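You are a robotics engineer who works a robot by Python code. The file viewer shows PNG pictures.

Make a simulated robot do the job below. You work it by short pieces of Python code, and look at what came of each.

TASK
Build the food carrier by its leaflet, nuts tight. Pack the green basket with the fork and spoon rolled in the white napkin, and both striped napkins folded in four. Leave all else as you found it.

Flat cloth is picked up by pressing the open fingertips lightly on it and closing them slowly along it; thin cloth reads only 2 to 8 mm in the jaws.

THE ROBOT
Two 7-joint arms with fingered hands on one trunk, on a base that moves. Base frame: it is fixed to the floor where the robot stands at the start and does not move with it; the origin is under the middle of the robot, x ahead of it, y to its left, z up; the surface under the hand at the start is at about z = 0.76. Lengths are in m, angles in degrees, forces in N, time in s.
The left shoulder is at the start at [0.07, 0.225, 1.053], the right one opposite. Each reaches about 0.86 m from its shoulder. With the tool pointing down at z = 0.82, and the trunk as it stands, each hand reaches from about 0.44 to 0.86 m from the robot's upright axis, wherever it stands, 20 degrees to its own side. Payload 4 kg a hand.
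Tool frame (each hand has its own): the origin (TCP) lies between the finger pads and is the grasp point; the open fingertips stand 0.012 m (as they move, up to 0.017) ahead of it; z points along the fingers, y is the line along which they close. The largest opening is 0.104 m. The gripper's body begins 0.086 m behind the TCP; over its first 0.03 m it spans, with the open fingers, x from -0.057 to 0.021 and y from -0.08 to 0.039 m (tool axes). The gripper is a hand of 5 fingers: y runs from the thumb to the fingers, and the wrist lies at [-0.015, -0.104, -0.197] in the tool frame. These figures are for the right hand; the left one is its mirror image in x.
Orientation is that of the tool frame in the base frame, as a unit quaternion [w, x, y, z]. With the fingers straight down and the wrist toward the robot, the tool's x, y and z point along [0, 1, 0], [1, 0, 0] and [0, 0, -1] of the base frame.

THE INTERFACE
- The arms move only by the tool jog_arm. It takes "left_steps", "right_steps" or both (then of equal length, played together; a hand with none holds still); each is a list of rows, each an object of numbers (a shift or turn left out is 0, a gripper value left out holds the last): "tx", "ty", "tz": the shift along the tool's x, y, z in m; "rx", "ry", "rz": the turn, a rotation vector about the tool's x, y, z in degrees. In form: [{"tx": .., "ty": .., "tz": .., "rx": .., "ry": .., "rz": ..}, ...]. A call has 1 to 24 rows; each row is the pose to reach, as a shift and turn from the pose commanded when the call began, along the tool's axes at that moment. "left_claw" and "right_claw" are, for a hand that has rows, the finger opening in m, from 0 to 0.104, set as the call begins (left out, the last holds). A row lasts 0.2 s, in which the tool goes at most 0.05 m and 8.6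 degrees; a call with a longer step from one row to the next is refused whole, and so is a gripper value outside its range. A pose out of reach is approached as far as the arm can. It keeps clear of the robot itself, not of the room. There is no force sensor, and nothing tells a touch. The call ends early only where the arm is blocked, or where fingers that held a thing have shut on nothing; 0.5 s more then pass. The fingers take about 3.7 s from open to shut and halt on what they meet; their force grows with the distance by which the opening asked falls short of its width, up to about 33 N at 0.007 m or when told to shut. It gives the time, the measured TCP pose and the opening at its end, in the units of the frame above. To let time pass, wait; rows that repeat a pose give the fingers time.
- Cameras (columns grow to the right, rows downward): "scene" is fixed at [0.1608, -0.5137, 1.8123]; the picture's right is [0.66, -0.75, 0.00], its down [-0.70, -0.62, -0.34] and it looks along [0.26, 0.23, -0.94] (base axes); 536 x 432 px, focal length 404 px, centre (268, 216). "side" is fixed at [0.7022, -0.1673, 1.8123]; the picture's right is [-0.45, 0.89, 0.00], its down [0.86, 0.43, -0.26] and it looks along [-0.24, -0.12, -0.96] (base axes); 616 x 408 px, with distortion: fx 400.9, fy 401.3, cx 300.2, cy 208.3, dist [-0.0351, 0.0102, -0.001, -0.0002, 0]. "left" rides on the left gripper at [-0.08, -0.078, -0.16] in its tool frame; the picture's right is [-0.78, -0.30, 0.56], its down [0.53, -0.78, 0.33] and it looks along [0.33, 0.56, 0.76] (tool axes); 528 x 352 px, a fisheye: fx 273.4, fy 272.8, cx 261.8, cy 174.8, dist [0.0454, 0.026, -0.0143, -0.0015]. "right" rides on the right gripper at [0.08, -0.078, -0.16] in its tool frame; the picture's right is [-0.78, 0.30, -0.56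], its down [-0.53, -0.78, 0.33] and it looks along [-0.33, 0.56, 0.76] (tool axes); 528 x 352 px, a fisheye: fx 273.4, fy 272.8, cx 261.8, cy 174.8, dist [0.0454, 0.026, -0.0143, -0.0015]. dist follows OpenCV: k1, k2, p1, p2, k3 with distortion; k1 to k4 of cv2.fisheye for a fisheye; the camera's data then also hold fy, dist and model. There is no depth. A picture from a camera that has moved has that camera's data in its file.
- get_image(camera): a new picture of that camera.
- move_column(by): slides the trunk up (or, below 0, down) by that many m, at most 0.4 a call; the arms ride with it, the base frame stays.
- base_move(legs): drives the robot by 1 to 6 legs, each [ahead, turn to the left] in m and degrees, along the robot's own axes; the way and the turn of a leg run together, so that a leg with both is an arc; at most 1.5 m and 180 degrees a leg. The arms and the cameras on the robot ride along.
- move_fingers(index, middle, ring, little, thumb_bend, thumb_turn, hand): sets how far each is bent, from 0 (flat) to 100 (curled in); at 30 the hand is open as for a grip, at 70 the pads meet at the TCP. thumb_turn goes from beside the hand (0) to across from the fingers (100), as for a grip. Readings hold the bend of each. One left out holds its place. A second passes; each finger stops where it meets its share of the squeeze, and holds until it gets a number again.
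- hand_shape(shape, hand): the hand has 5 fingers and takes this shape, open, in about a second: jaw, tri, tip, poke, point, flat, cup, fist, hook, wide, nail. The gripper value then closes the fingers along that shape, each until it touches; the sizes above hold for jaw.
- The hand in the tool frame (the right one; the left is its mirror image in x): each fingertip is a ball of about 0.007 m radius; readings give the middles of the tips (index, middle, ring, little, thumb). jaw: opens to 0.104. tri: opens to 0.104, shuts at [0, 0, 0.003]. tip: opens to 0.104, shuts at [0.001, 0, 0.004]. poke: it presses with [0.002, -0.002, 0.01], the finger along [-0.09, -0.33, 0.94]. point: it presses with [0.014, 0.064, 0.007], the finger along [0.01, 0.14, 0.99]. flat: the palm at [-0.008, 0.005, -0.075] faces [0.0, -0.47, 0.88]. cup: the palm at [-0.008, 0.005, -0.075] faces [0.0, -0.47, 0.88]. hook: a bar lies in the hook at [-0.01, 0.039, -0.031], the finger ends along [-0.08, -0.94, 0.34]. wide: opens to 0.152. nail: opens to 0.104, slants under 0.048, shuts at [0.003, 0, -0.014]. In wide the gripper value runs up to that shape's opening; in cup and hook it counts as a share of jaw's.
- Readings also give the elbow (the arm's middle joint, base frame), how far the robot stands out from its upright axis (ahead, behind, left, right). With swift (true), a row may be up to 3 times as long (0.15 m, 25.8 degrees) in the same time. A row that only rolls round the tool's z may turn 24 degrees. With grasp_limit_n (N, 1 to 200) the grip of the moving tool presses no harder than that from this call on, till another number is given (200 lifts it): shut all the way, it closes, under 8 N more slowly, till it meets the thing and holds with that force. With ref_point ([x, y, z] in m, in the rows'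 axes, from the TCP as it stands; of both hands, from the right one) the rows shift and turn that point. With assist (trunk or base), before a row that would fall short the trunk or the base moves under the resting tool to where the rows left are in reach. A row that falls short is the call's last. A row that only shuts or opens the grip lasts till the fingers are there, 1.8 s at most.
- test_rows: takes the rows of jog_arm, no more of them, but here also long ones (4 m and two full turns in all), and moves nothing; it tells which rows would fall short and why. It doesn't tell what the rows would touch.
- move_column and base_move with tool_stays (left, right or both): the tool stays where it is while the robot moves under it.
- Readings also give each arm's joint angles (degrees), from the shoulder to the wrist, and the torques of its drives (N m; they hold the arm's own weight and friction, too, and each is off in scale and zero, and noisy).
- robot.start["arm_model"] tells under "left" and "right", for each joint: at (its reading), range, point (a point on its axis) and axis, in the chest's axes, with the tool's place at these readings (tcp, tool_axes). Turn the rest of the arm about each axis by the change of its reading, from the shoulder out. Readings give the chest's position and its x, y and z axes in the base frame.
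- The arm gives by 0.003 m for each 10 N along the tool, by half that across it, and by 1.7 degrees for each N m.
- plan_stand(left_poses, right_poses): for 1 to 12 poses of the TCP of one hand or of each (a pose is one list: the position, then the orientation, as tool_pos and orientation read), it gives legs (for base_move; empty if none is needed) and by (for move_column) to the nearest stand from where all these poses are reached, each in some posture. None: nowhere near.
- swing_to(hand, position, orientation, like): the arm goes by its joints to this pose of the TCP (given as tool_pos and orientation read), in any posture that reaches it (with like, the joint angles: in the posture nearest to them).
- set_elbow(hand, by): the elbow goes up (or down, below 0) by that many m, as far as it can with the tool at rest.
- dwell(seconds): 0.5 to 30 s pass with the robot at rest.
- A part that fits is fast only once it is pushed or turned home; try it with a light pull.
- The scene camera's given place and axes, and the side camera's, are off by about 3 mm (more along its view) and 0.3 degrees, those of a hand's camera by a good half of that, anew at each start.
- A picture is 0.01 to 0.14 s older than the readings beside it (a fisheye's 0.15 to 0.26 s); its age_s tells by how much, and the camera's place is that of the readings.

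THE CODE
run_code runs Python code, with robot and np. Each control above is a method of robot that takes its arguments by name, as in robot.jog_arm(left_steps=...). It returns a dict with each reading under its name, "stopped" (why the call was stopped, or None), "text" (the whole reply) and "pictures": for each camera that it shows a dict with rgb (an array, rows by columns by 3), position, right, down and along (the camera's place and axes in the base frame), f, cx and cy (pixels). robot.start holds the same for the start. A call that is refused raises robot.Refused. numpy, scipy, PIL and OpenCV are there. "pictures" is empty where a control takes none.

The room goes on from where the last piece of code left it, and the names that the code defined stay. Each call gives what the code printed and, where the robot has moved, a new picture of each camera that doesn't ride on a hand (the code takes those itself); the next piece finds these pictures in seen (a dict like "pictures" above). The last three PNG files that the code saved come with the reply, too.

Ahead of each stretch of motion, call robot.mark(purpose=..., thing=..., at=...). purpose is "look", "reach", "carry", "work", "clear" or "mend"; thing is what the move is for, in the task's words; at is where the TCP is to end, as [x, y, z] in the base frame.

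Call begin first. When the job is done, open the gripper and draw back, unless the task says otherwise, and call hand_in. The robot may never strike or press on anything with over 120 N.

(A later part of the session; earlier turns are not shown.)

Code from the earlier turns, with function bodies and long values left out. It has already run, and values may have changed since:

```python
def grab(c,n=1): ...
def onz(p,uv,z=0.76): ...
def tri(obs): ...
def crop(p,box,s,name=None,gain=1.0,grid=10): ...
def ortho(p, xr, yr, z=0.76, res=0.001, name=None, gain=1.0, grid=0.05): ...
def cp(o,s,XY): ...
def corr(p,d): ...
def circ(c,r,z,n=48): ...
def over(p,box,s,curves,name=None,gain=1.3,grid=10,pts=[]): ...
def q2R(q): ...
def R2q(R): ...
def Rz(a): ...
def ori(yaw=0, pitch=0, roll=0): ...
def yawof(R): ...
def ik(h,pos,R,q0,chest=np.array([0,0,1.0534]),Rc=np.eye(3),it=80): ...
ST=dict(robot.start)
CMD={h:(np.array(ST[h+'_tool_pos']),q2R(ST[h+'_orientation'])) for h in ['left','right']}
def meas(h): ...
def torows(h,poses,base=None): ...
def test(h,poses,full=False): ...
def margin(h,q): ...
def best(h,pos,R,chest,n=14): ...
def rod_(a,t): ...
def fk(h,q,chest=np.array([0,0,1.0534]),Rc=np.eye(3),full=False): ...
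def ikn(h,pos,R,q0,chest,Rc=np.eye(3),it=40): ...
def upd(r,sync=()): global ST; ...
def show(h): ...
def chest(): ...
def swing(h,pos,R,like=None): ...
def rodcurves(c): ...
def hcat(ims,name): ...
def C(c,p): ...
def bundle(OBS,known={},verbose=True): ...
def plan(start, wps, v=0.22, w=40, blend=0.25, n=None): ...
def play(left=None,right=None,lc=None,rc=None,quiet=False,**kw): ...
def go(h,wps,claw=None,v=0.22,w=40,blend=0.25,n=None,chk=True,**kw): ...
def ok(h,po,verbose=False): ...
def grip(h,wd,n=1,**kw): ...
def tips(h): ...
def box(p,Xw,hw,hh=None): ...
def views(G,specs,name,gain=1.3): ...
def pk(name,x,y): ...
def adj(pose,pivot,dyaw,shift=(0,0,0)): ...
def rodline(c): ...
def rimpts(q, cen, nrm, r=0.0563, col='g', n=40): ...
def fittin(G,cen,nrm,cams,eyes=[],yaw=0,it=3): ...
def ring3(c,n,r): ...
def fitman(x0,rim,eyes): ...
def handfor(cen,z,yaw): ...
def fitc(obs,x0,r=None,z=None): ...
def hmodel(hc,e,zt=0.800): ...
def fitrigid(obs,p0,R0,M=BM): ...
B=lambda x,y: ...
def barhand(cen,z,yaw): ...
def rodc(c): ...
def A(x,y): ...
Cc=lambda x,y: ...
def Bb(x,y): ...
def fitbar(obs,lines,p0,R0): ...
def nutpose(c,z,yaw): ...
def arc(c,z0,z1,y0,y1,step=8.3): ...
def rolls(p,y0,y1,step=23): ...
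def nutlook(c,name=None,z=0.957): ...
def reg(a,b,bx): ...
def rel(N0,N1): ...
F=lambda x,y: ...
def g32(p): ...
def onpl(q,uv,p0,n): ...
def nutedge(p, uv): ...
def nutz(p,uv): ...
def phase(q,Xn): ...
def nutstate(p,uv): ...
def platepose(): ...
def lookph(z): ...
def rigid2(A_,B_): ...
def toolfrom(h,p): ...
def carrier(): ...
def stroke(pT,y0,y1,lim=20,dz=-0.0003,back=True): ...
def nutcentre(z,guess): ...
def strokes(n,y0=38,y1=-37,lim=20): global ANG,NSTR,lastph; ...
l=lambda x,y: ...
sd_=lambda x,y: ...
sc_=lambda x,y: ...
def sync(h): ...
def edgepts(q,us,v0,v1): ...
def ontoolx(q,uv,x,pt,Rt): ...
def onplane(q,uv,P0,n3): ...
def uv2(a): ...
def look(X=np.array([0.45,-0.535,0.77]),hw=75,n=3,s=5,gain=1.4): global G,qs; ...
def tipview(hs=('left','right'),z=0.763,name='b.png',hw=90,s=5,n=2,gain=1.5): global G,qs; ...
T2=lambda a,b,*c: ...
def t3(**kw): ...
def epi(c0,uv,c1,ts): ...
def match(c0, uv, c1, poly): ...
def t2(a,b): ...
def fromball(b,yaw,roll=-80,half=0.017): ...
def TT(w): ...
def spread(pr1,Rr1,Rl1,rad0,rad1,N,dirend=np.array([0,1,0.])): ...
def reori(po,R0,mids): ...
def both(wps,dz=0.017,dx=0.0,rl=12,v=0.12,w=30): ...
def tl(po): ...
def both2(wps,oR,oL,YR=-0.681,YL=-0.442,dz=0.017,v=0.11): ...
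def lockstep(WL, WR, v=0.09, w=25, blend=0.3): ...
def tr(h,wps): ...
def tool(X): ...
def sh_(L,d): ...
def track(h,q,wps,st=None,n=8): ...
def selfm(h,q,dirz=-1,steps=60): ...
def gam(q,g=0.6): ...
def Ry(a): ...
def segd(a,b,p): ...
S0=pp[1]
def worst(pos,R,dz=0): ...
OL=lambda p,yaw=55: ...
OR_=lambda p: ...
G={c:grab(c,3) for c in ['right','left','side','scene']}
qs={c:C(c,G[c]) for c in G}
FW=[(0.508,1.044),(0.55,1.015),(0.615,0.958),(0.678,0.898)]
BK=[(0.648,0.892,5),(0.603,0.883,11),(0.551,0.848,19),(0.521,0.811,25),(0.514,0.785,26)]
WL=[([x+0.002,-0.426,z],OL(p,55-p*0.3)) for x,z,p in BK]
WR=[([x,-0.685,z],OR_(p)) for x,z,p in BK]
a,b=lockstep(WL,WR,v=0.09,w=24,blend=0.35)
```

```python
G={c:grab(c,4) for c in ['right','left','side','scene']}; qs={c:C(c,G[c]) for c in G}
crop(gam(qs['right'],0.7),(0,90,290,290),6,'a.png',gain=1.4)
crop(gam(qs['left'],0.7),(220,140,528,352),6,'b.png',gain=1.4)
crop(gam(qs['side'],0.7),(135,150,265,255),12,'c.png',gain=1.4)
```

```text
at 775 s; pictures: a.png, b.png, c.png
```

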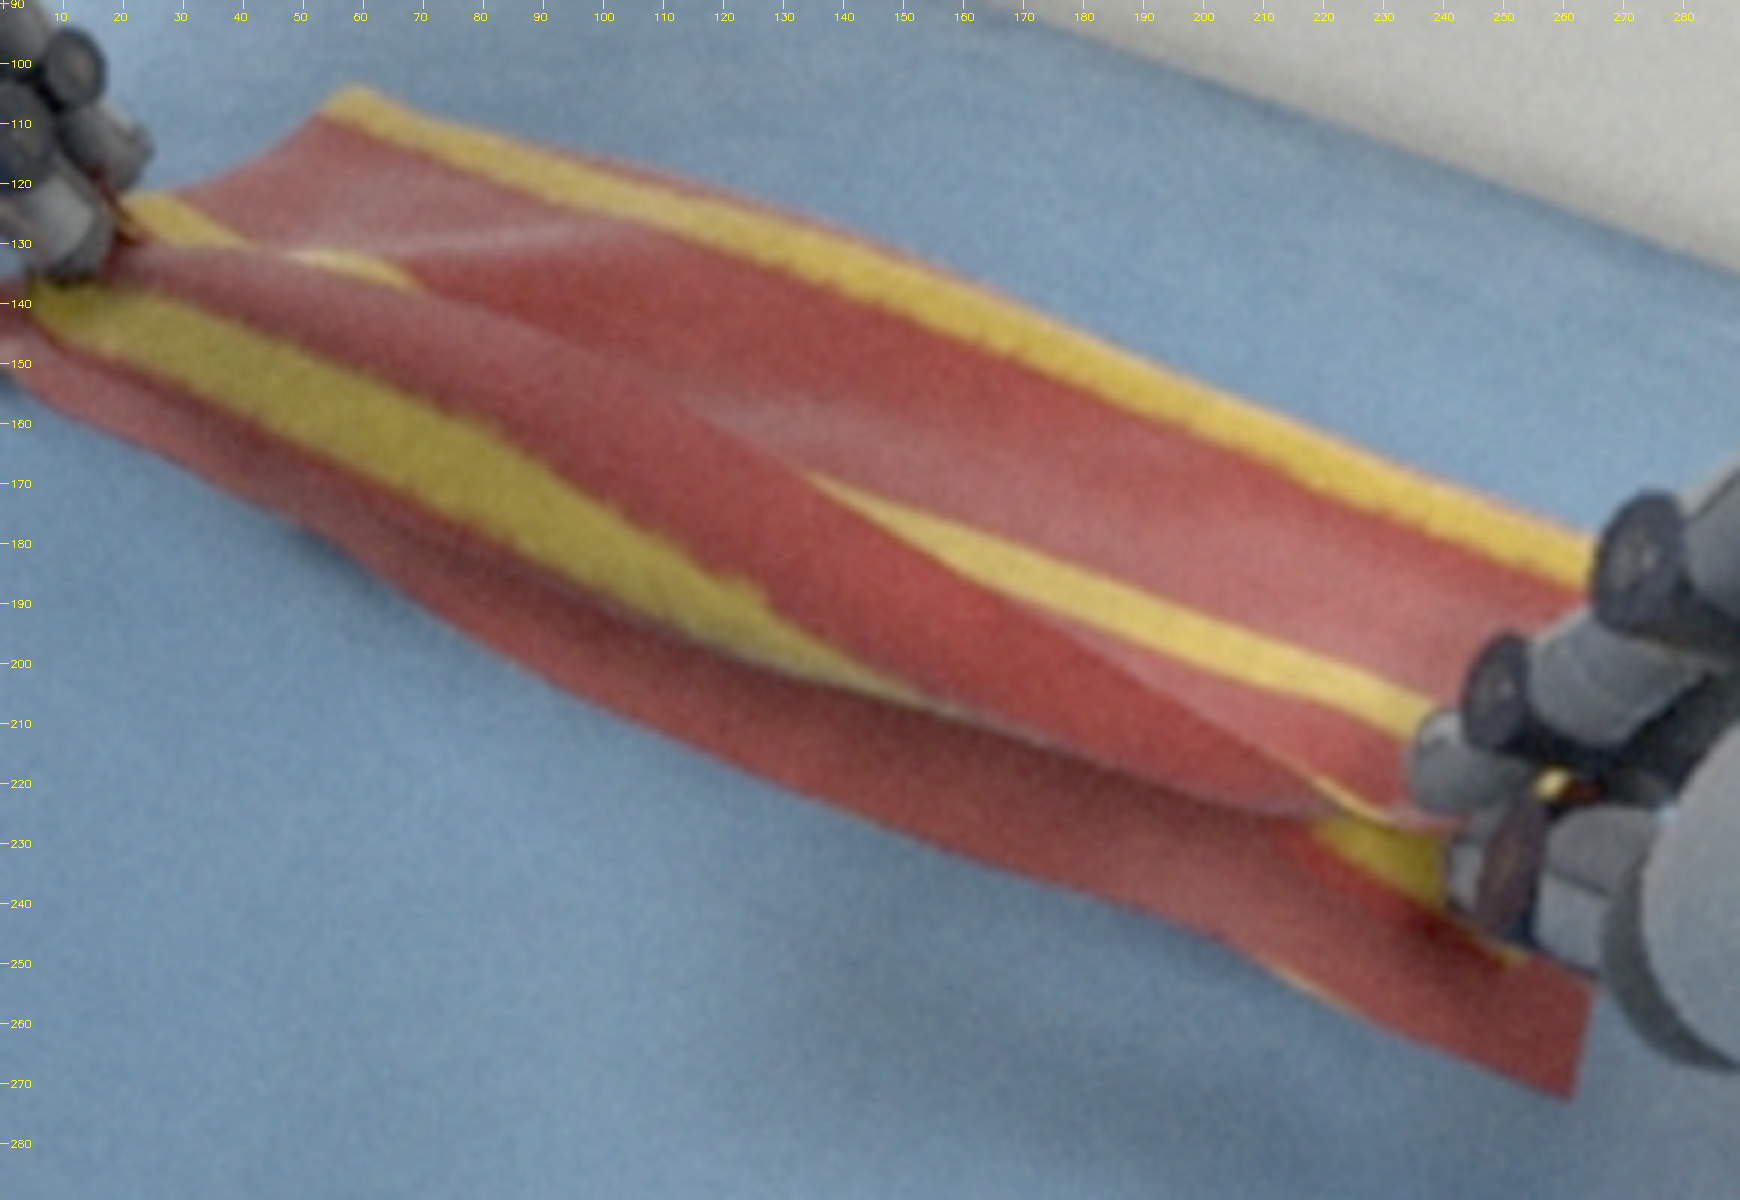

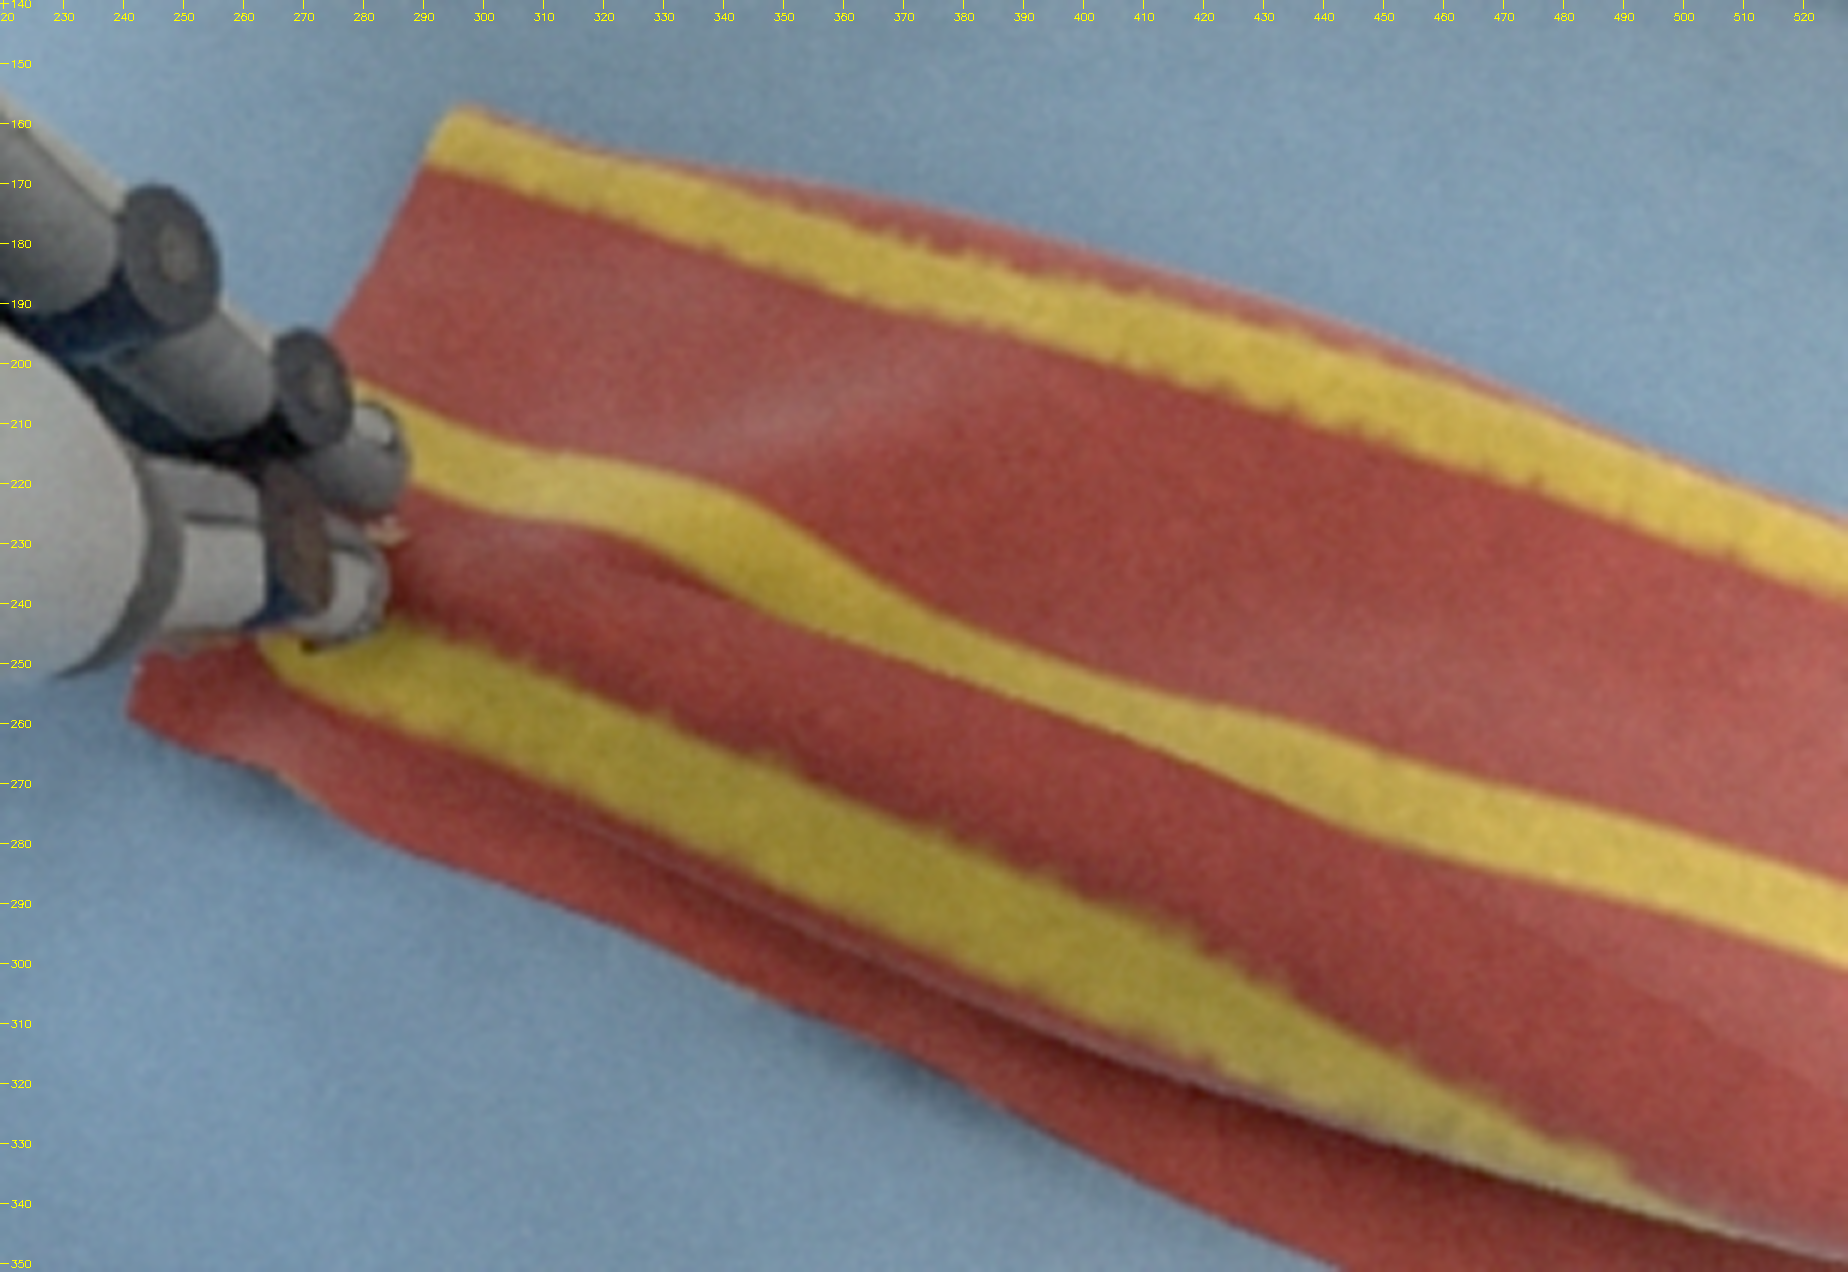

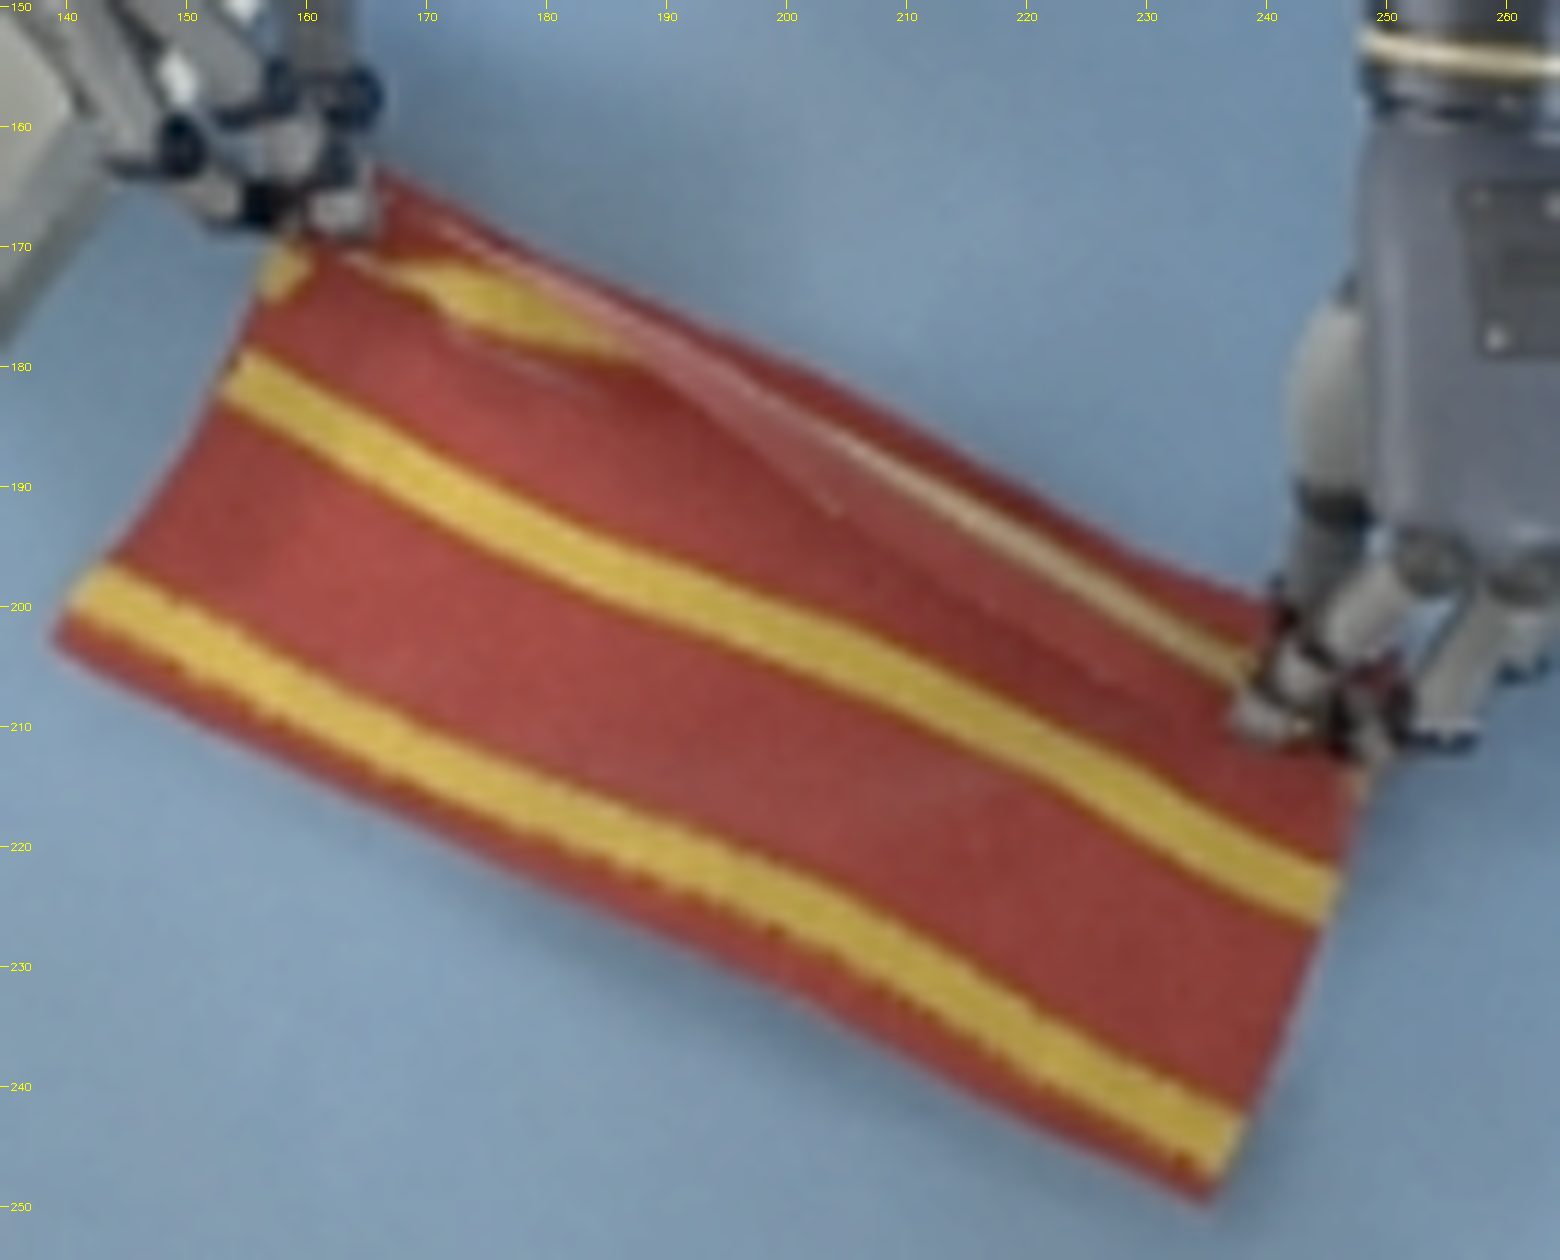

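```python
RE=[(0.535,0.82,22),(0.585,0.862,14),(0.645,0.892,6),(0.676,0.895,3),(0.65,0.878,6),(0.60,0.845,14),(0.56,0.815,22),(0.53,0.792,26),(0.516,0.781,26)]
WL=[([x+0.002,-0.426,z+0.001],OL(p,55-p*0.3)) for x,z,p in RE]; WR=[([x,-0.685,z],OR_(p)) for x,z,p in RE]
a,b=lockstep(WL,WR,v=0.10,w=24,blend=0.3)
print(len(a),[worst(*w_)[0] for w_ in WL])
if ok('left',a) and ok('right',b):
    robot.mark(purpose='mend',thing='red striped napkin',at=[0.516,-0.685,0.781])
    play(left=a,right=b)
    print(ST['left_elbow'],ST['right_elbow'])
    look([0.58,-0.56,0.78],75,2,5)
    hcat([ortho(qs[c],(0.45,0.72),(-0.74,-0.37),z=0.766,res=0.0006,gain=1.5) for c in ('scene','side','right')],'c.png')
```

```text
22 [np.float64(0.126), np.float64(0.099), np.float64(0.087), np.float64(0.101), np.float64(0.087), np.float64(0.095), np.float64(0.116), np.float64(0.123), np.float64(0.123)]
left t=779.5 [ 0.5185 -0.4263  0.7817] yaw 50.4 z [ 0.595 -0.178 -0.784] err mm [ 0.5 -0.3 -0.3] deg [-0.2 -0.1  0.1] w 0.0 q [80, 68, -118, 137, -4, -89, 152] stop None
right t=779.5 [ 0.5162 -0.6851  0.7807] yaw -0.1 z [ 0.455  0.42  -0.785] err mm [ 0.2 -0.1 -0.3] deg [-0.1 -0.  -0.1] w 0.0 q [55, 31, -89, 121, -14, -66, 103] stop None
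[0.265, -0.181, 1.022] [0.295, -1.089, 0.887]
b.png [('scene', (312, 175, 462, 325), 5, 0), ('side', (112, 131, 262, 281), 5, 754)]
at 780 s; pictures: scene, side, a.png, b.png, c.png
```

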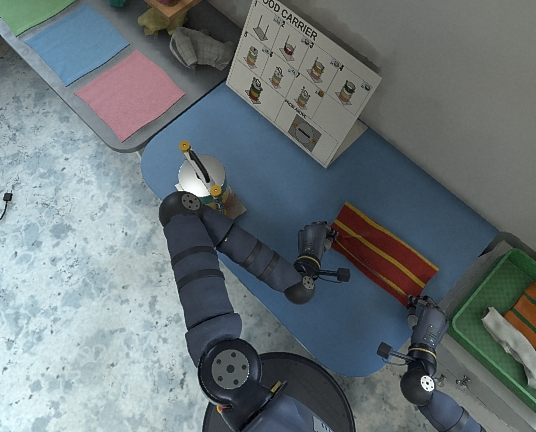

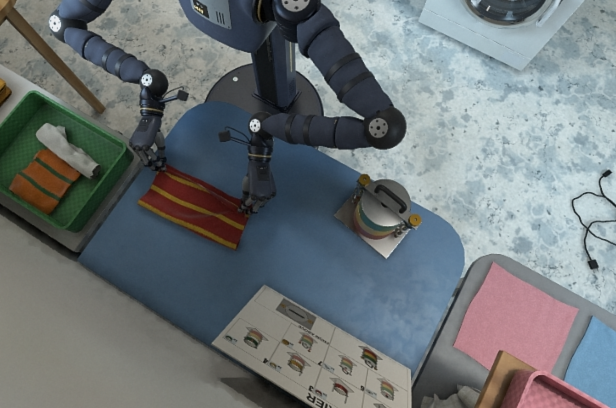

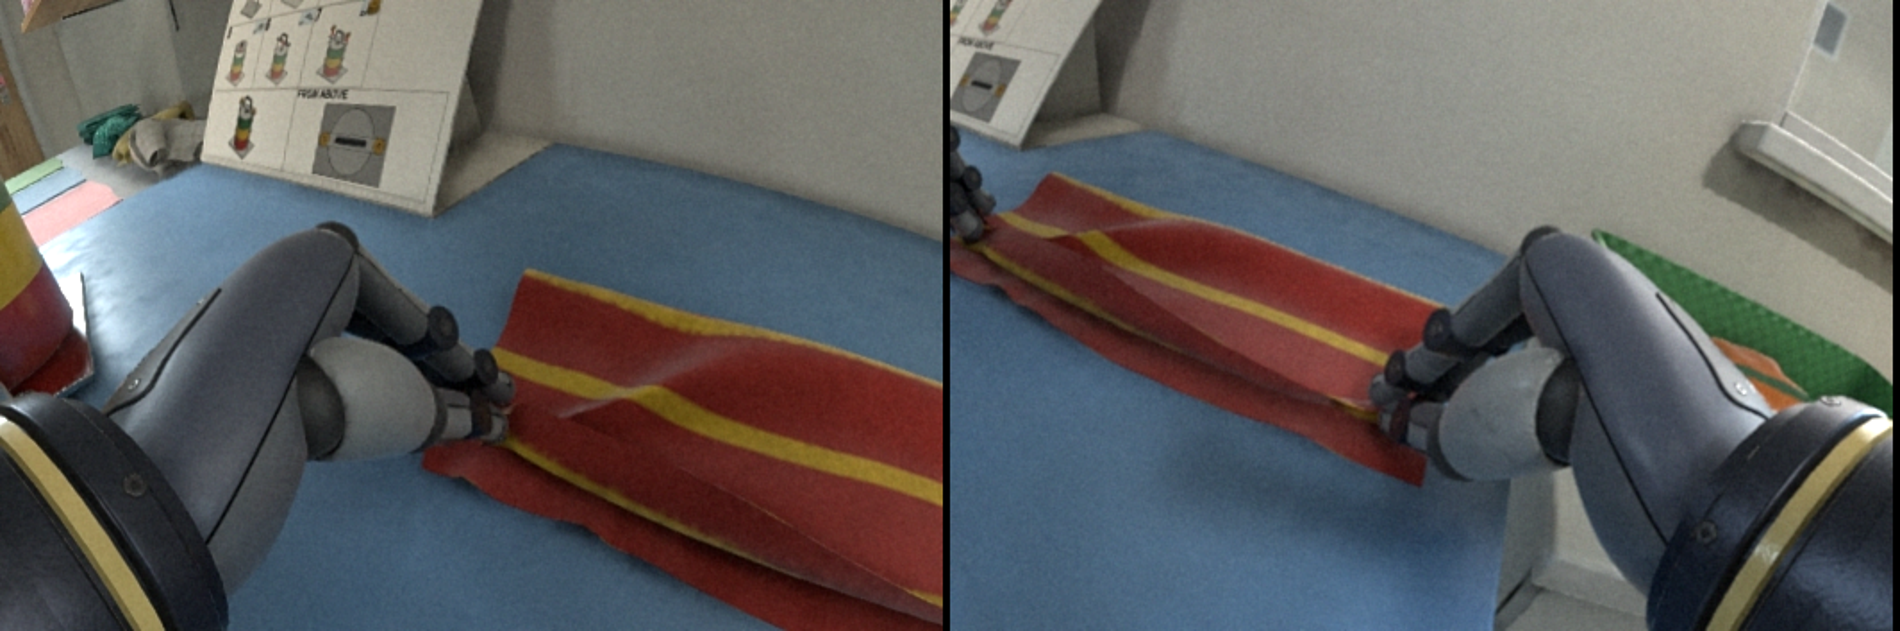

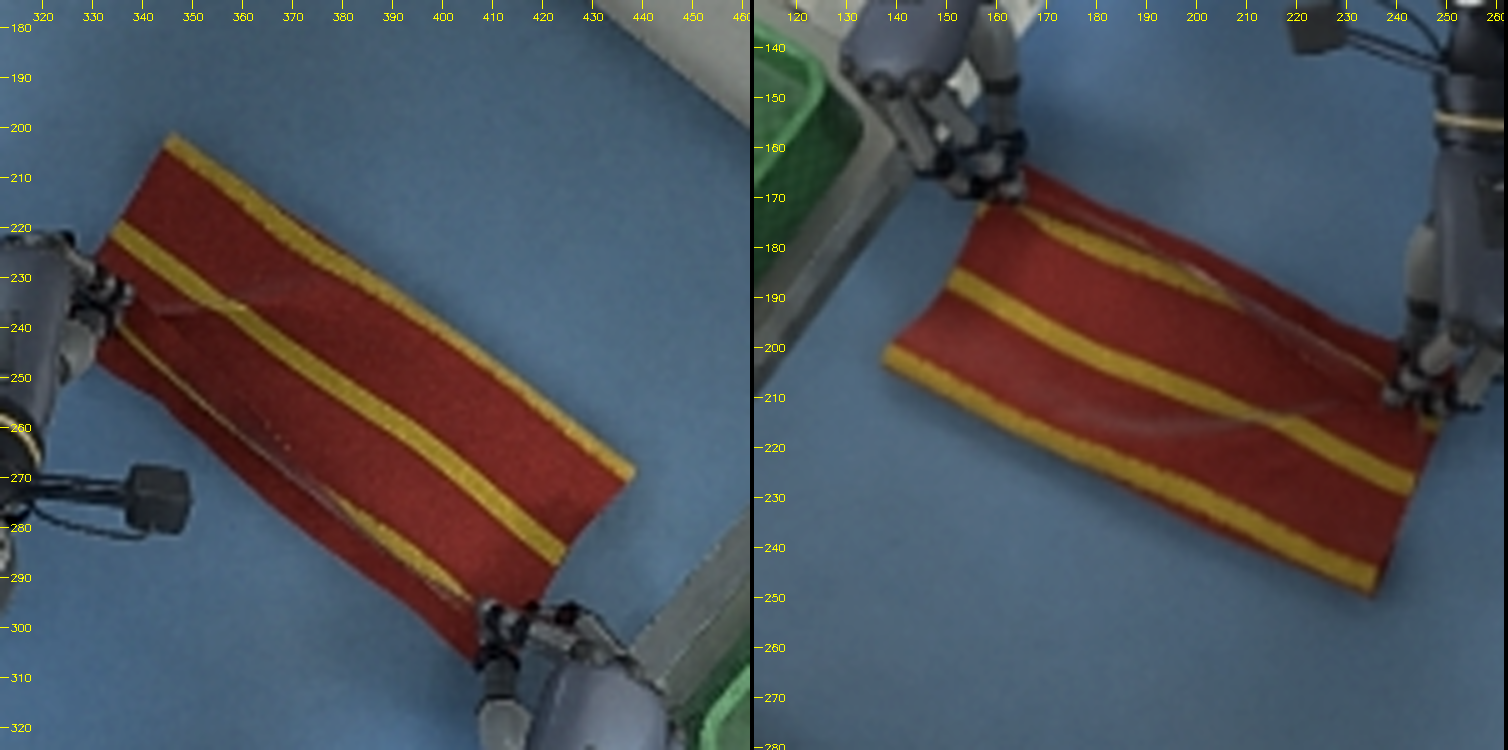

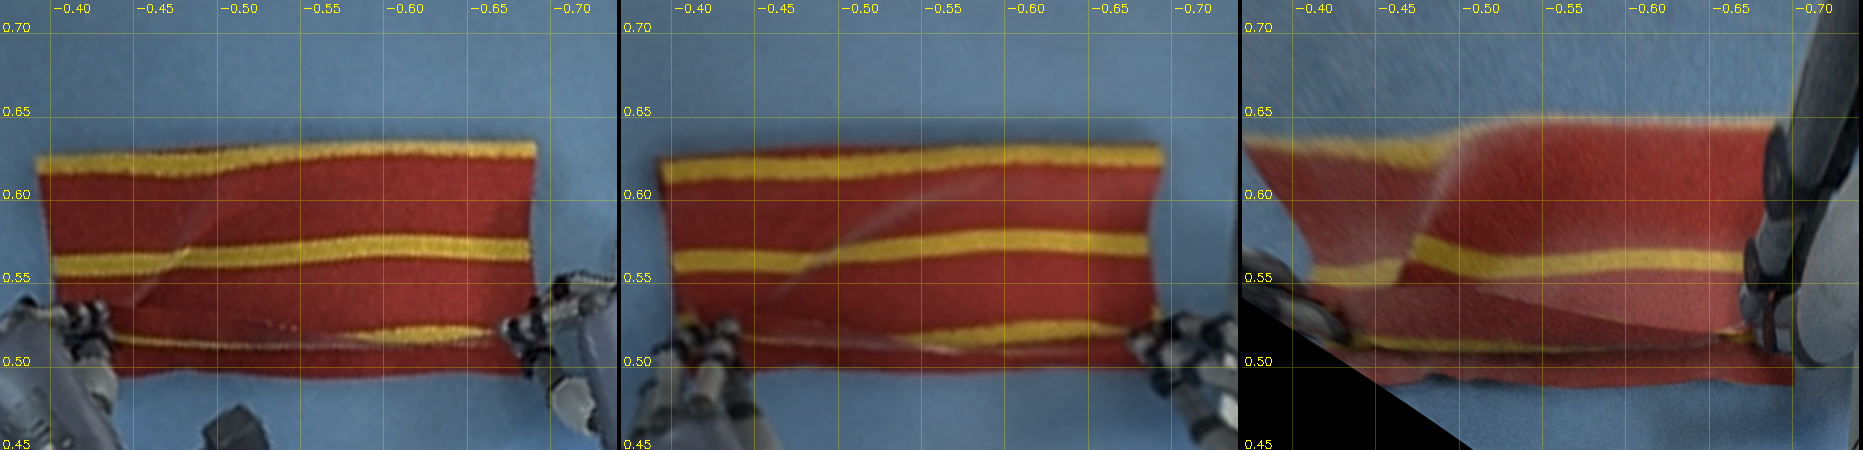

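```python
WL=[([0.504,-0.425,0.781],OL(26,47))]; WR=[([0.504,-0.686,0.779],OR_(26))]
OUTL=[([0.478,-0.42,0.797],OL(26,47)),([0.48,-0.40,0.86],OL(15,42)),([0.50,-0.39,0.93],OL(5,35))]
OUTR=[([0.474,-0.692,0.792],OR_(26)),([0.49,-0.67,0.86],ori(20,15,15)),([0.55,-0.58,0.87],ori(70,2,2)),([0.56,-0.555,0.83],ori(90,0.9,0))]
print(tr('left',WL+OUTL),[worst(*w_)[0] for w_ in OUTL]); print(tr('right',WR+OUTR+[([0.56,-0.55,0.7725],ori(90,0.9,0))]))
robot.mark(purpose='work',thing='red striped napkin',at=[0.504,-0.686,0.779])
play(left=plan(CMD['left'],WL,v=0.04,n=3),right=plan(CMD['right'],WR,v=0.04,n=3),quiet=True)
robot.mark(purpose='clear',thing='red striped napkin',at=[0.49,-0.67,0.86])
play(left=[CMD['left']],right=[CMD['right']],lc=0.02,rc=0.02,quiet=True)
a=plan(CMD['left'],[OUTL[0]+(0.05,)]+OUTL[1:],v=0.13,w=30); b=plan(CMD['right'],[OUTR[0]+(0.05,),OUTR[1]],v=0.1,w=25,n=len(a))
play(left=a,right=b)
print(ST['left_elbow'])
look([0.58,-0.56,0.78],75,2,5)
hcat([ortho(qs[c],(0.45,0.72),(-0.74,-0.37),z=0.766,res=0.0006,gain=1.5) for c in ('scene','side','right')],'c.png')
```

```text
left hand would fall short: row 2, 3, 4 (row 2: joint 4 at its end (1 is at the shoulder); short by 0.004 m and 0.0 degrees; another posture of the arm reaches the last pose; with assist the robot looks for a place from which the  [np.float64(0.143), np.float64(0.177), np.float64(0.135)]
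every row is in reach
!! clock: 783.5
left_tool_pos: [0.4833, -0.42, 0.796]
left_orientation: [0.323, 0.367, 0.872, 0.034]
left_width: 0.0211
left_shape: tri
left_bend: [63.0, 62.0, 95.0, 96.0, 62.0, 100.0]
left_fingertips: [[-0.0085, 0.0174, 0.0036], [0.0089, 0.0172, 0.0038], [0.0248, -0.0071, -0.0562], [0.0369, -0.0086, -0.0623], [-0.0004, -0.0178, 0.002]]
left_joint angles: [76.3, 74.0, -116.0, 143.8, -6.4, -90.8, 148.6]
left_joint torques: [6.25, 1.75, 3.85, 2.76, -1.01, -0.45, 0.0]
left_elbow: [0.235, -0.1669, 1.023]
left hand out of reach, approached as far as the arm can: row 4 (row 4: joint 4 at its end (1 is at the shoulder); short by 0.008 m and 1.0 degrees)
right_tool_pos: [0.4767, -0.6907, 0.7918]
right_orientation: [0.03, 0.625, 0.709, 0.325]
right_width: 0.019
right_shape: tri
right_bend: [62.0, 62.0, 95.0, 96.0, 63.0, 100.0]
right_fingertips: [[0.0089, 0.0165, 0.0037], [-0.0089, 0.0177, 0.0042], [-0.0249, -0.0073, -0.0556], [-0.0364, -0.0074, -0.0622], [0.0004, -0.0184, 0.0028]]
right_joint angles: [53.2, 32.9, -90.5, 128.7, -15.5, -71.1, 102.2]
right_joint torques: [12.23, 0.37, 5.78, 3.29, -0.99, 0.23, 0.08]
right_elbow: [0.285, -1.099, 0.884]
left joints allow a turn about the tool's z of: [90.0, -50.0]
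right joints allow a turn about the tool's z of: [70.0, -270.0]
trunk travel left (down, up): [-0.551, 0.389]
robot x, y, heading: [0.0198, -0.6896, -4.8]
stands out: [0.5, 0.27, 0.6, 0.45]
chest position: [0.0183, -0.6877, 1.057]
chest axes: [[0.9965, -0.0835, -0.0002], [0.0835, 0.9
left t=783.5 [ 0.4833 -0.42    0.796 ] yaw 49.7 z [ 0.588 -0.178 -0.789] err mm [0. 0. 0.] deg [0. 0. 0.] w 0.0211 q [76, 74, -116, 144, -6, -91, 149] stop None
right t=783.5 [ 0.4767 -0.6907  0.7918] yaw 0.5 z [ 0.449  0.423 -0.787] err mm [0. 0. 0.] deg [0. 0. 0.] w 0.019 q [53, 33, -90, 129, -16, -71, 102] stop None
[0.235, -0.1669, 1.023]
b.png [('scene', (312, 175, 462, 325), 5, 0), ('side', (112, 131, 262, 281), 5, 754)]
at 783 s; pictures: scene, side, a.png, b.png, c.png
```

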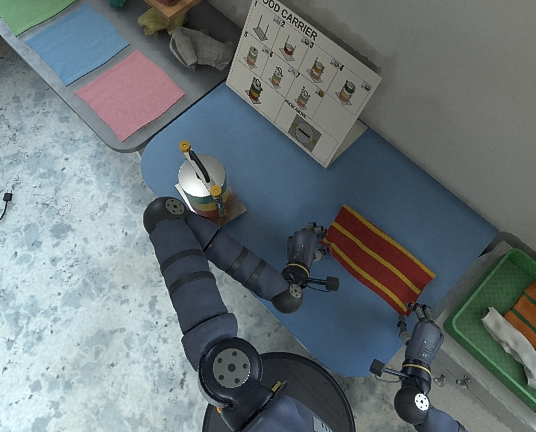

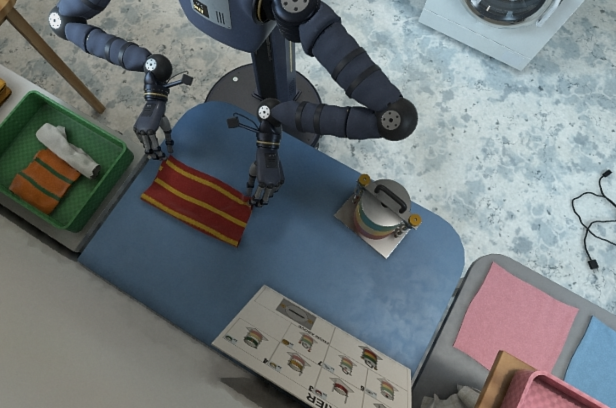

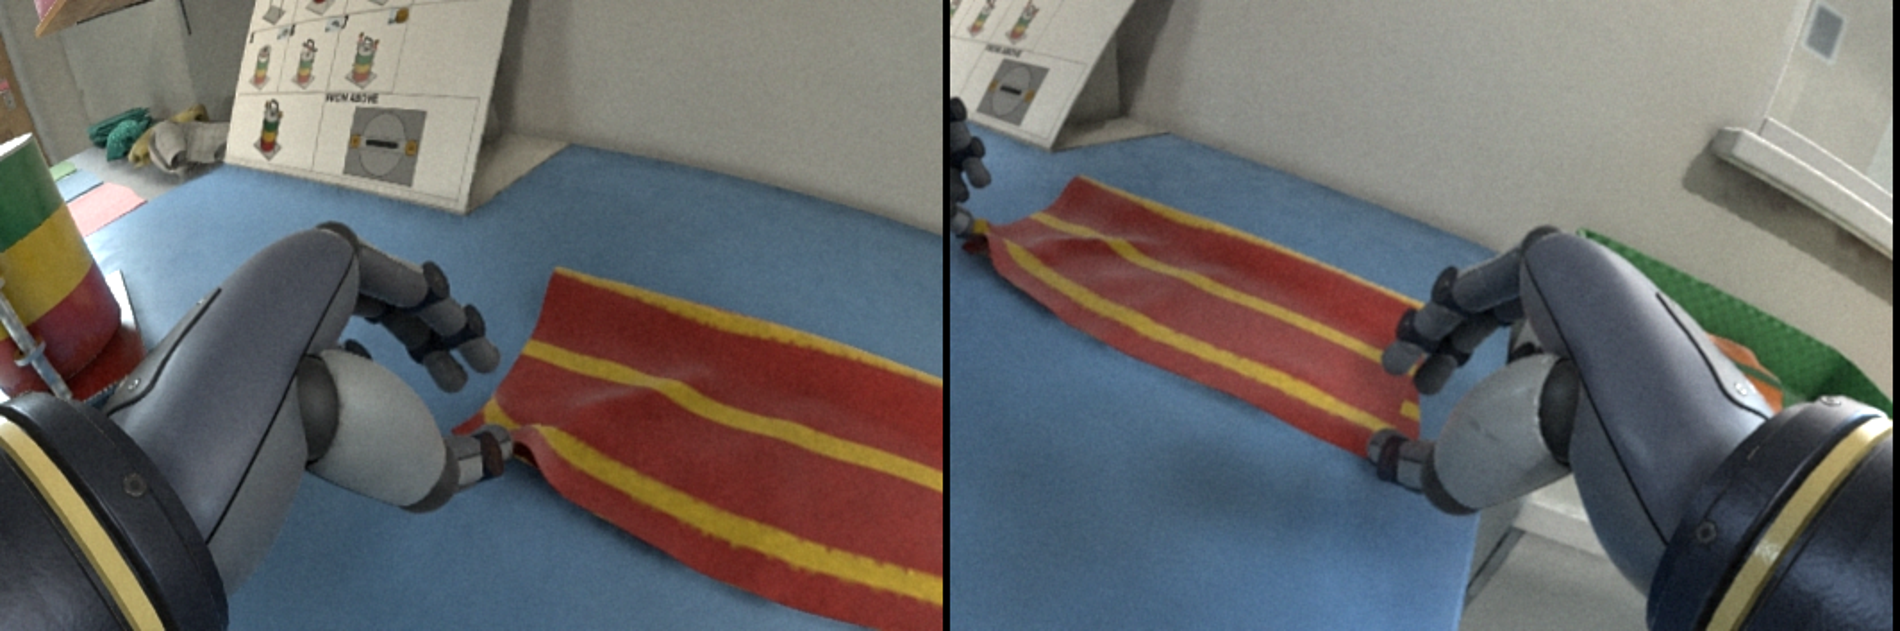

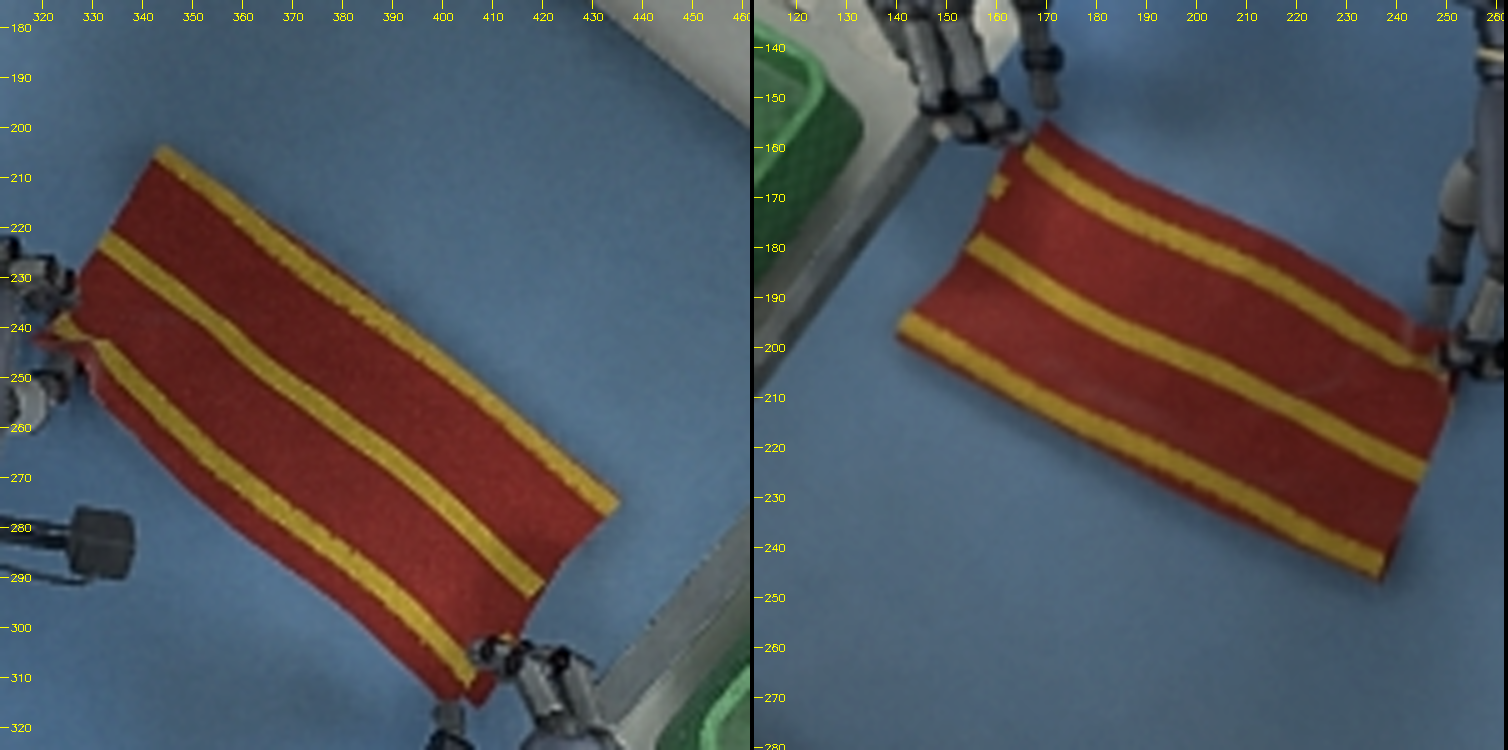

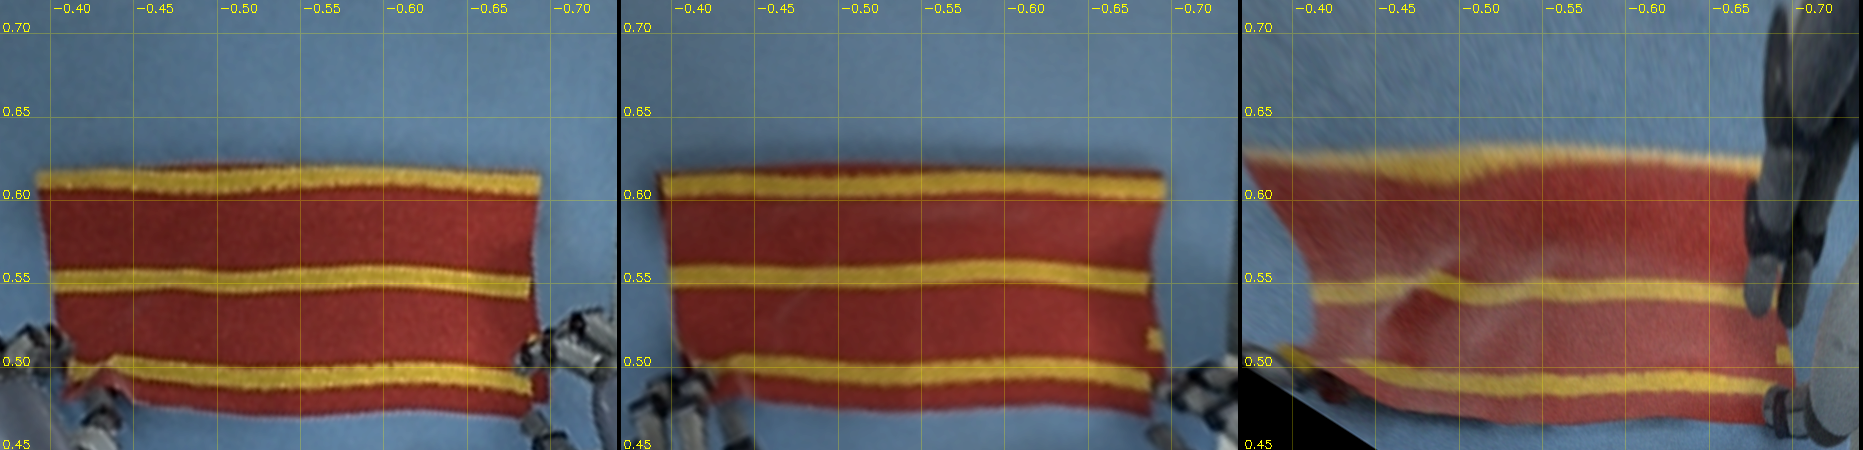

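```python
OUTL=[([0.468,-0.42,0.80],OL(10,45)),([0.468,-0.41,0.84],OL(4,40)),([0.50,-0.385,0.93],OL(0,32))]
OUTR=[([0.472,-0.688,0.825],ori(5,24,20)),([0.50,-0.65,0.87],ori(35,10,10)),([0.54,-0.58,0.86],ori(78,2,2)),([0.546,-0.556,0.82],ori(90,0.9,0))]
t1=tr('left',OUTL); t2=tr('right',OUTR+[([0.546,-0.55,0.7725],ori(90,0.9,0))]); print(t1,[worst(*w_)[0] for w_ in OUTL]); print(t2)
if 'every' in t1 and 'every' in t2:
    a=plan(CMD['left'],OUTL,v=0.13,w=25); b=plan(CMD['right'],OUTR,v=0.12,w=36)
    robot.mark(purpose='reach',thing='red striped napkin',at=[0.546,-0.55,0.7725])
    play(left=a,right=b,rc=0.056)
    print(ST['left_elbow'])
    look([0.56,-0.55,0.78],75,2,5)
    hcat([ortho(qs[c],(0.44,0.68),(-0.73,-0.37),z=0.766,res=0.0006,gain=1.5) for c in ('scene','side','right')],'c.png')
```

```text
left hand would fall short: row 1, 2, 3 (row 1: joint 4 at its end (1 is at the shoulder); short by 0.016 m and 15.0 degrees; another posture of the arm reaches the last pose; with assist the robot looks for a place from which the [np.float64(0.154), np.float64(0.162), np.float64(0.127)]
every row is in reach
at 783 s; pictures: scene, side
```

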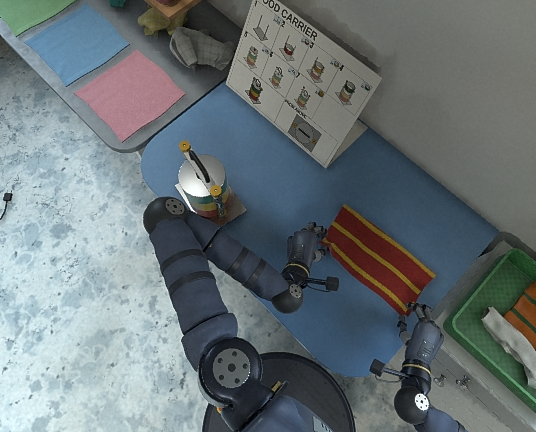

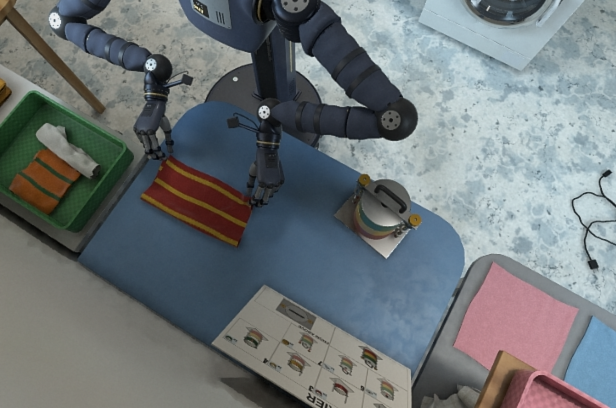

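```python
def wd(p,R): W_=np.array(p)+R@[0.015,-0.104,-0.197]; return np.round(W_,3),round(np.linalg.norm(W_-S0),3)
print(wd(*CMD['left']),[wd(*w_) for w_ in OUTL])
for first in [([0.483,-0.42,0.80],OL(20,47)),([0.48,-0.415,0.805],OL(18,40)),([0.478,-0.415,0.805],OL(15,35)),([0.483,-0.415,0.82],OL(20,40)),([0.475,-0.415,0.80],OL(20,30))]:
    print(wd(*first),tr('left',[first,([0.485,-0.40,0.85],OL(8,30)),([0.51,-0.385,0.93],OL(0,25))])[:150])
```

```text
(array([ 0.295, -0.451,  0.913]), np.float64(0.238)) [(array([ 0.318, -0.447,  0.963]), np.float64(0.232)), (array([ 0.334, -0.427,  1.017]), np.float64(0.234)), (array([ 0.377, -0.385,  1.116]), np.float64(0.29))]
(array([ 0.308, -0.451,  0.935]), np.float64(0.236)) left hand would fall short: row 2 (row 2: joint 4 at its end (1 is at the shoulder); short by 0.055 m and 21.0 degrees; another posture of the arm rea
(array([ 0.307, -0.432,  0.945]), np.float64(0.232)) left hand would fall short: row 1, 2, 3 (row 1: joint 4 at its end (1 is at the shoulder); short by 0.01 m and 8.0 degrees; another posture of the arm
(array([ 0.311, -0.421,  0.953]), np.float64(0.234)) left hand would fall short: row 1, 2, 3 (row 1: joint 4 at its end (1 is at the shoulder); short by 0.011 m and 14.0 degrees; another posture of the a
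(array([ 0.305, -0.432,  0.954]), np.float64(0.226)) left hand would fall short: row 1, 2, 3 (row 1: joint 4 at its end (1 is at the shoulder); short by 0.024 m and 8.0 degrees; another posture of the ar
(array([ 0.296, -0.41 ,  0.933]), np.float64(0.233)) left hand would fall short: row 1, 2 (row 1: joint 4 at its end (1 is at the shoulder); short by 0.01 m and 15.0 degrees; another posture of the arm r
at 783 s; pictures: scene, side
```

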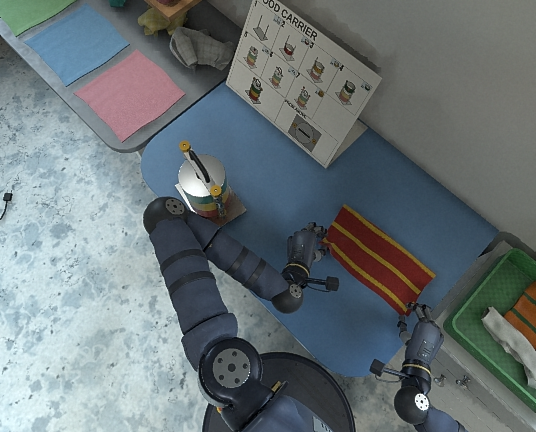

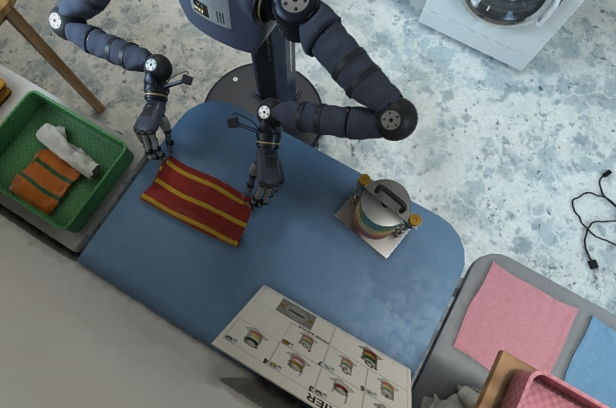

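```python
OUTL=[([0.480,-0.42,0.80],OL(11,48)),([0.472,-0.417,0.808],OL(-2,47)),([0.485,-0.40,0.86],OL(-2,42)),([0.51,-0.385,0.93],OL(0,32))]
print([wd(*w_)[1] for w_ in OUTL])
t1=tr('left',OUTL); print(t1,[worst(*w_)[0] for w_ in OUTL])
if 'every' in t1:
    a=plan(CMD['left'],OUTL,v=0.13,w=25); b=plan(CMD['right'],OUTR,v=0.12,w=36)
    if ok('left',a) and ok('right',b):
        robot.mark(purpose='reach',thing='red striped napkin',at=[0.546,-0.55,0.7725])
        play(left=a,right=b,rc=0.056)
        print(ST['left_elbow'])
        look([0.56,-0.55,0.78],75,2,5)
        hcat([ortho(qs[c],(0.44,0.68),(-0.73,-0.37),z=0.766,res=0.0006,gain=1.5) for c in ('scene','side','right')],'c.png')
```

```text
[np.float64(0.242), np.float64(0.261), np.float64(0.268), np.float64(0.299)]
every row is in reach [np.float64(0.144), np.float64(0.136), np.float64(0.138), np.float64(0.123)]
left t=787.1 [ 0.5106 -0.3851  0.9296] yaw 32.2 z [ 0.136 -0.218 -0.967] err mm [ 0.6 -0.1 -0.4] deg [0.1 0.1 0.2] w 0.0211 q [102, 83, -89, 132, 63, -82, 91] stop None
right t=787.1 [ 0.5459 -0.556   0.8196] yaw 89.9 z [-0.006  0.014 -1.   ] err mm [-0.1  0.  -0.4] deg [-0.1  0.3 -0.1] w 0.0549 q [81, 0, -84, 67, 99, -60, -34] stop None
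[0.191, -0.15, 1.069]
b.png [('scene', (305, 178, 455, 328), 5, 0), ('side', (119, 126, 269, 276), 5, 754)]
at 787 s; pictures: scene, side, a.png, b.png, c.png
```

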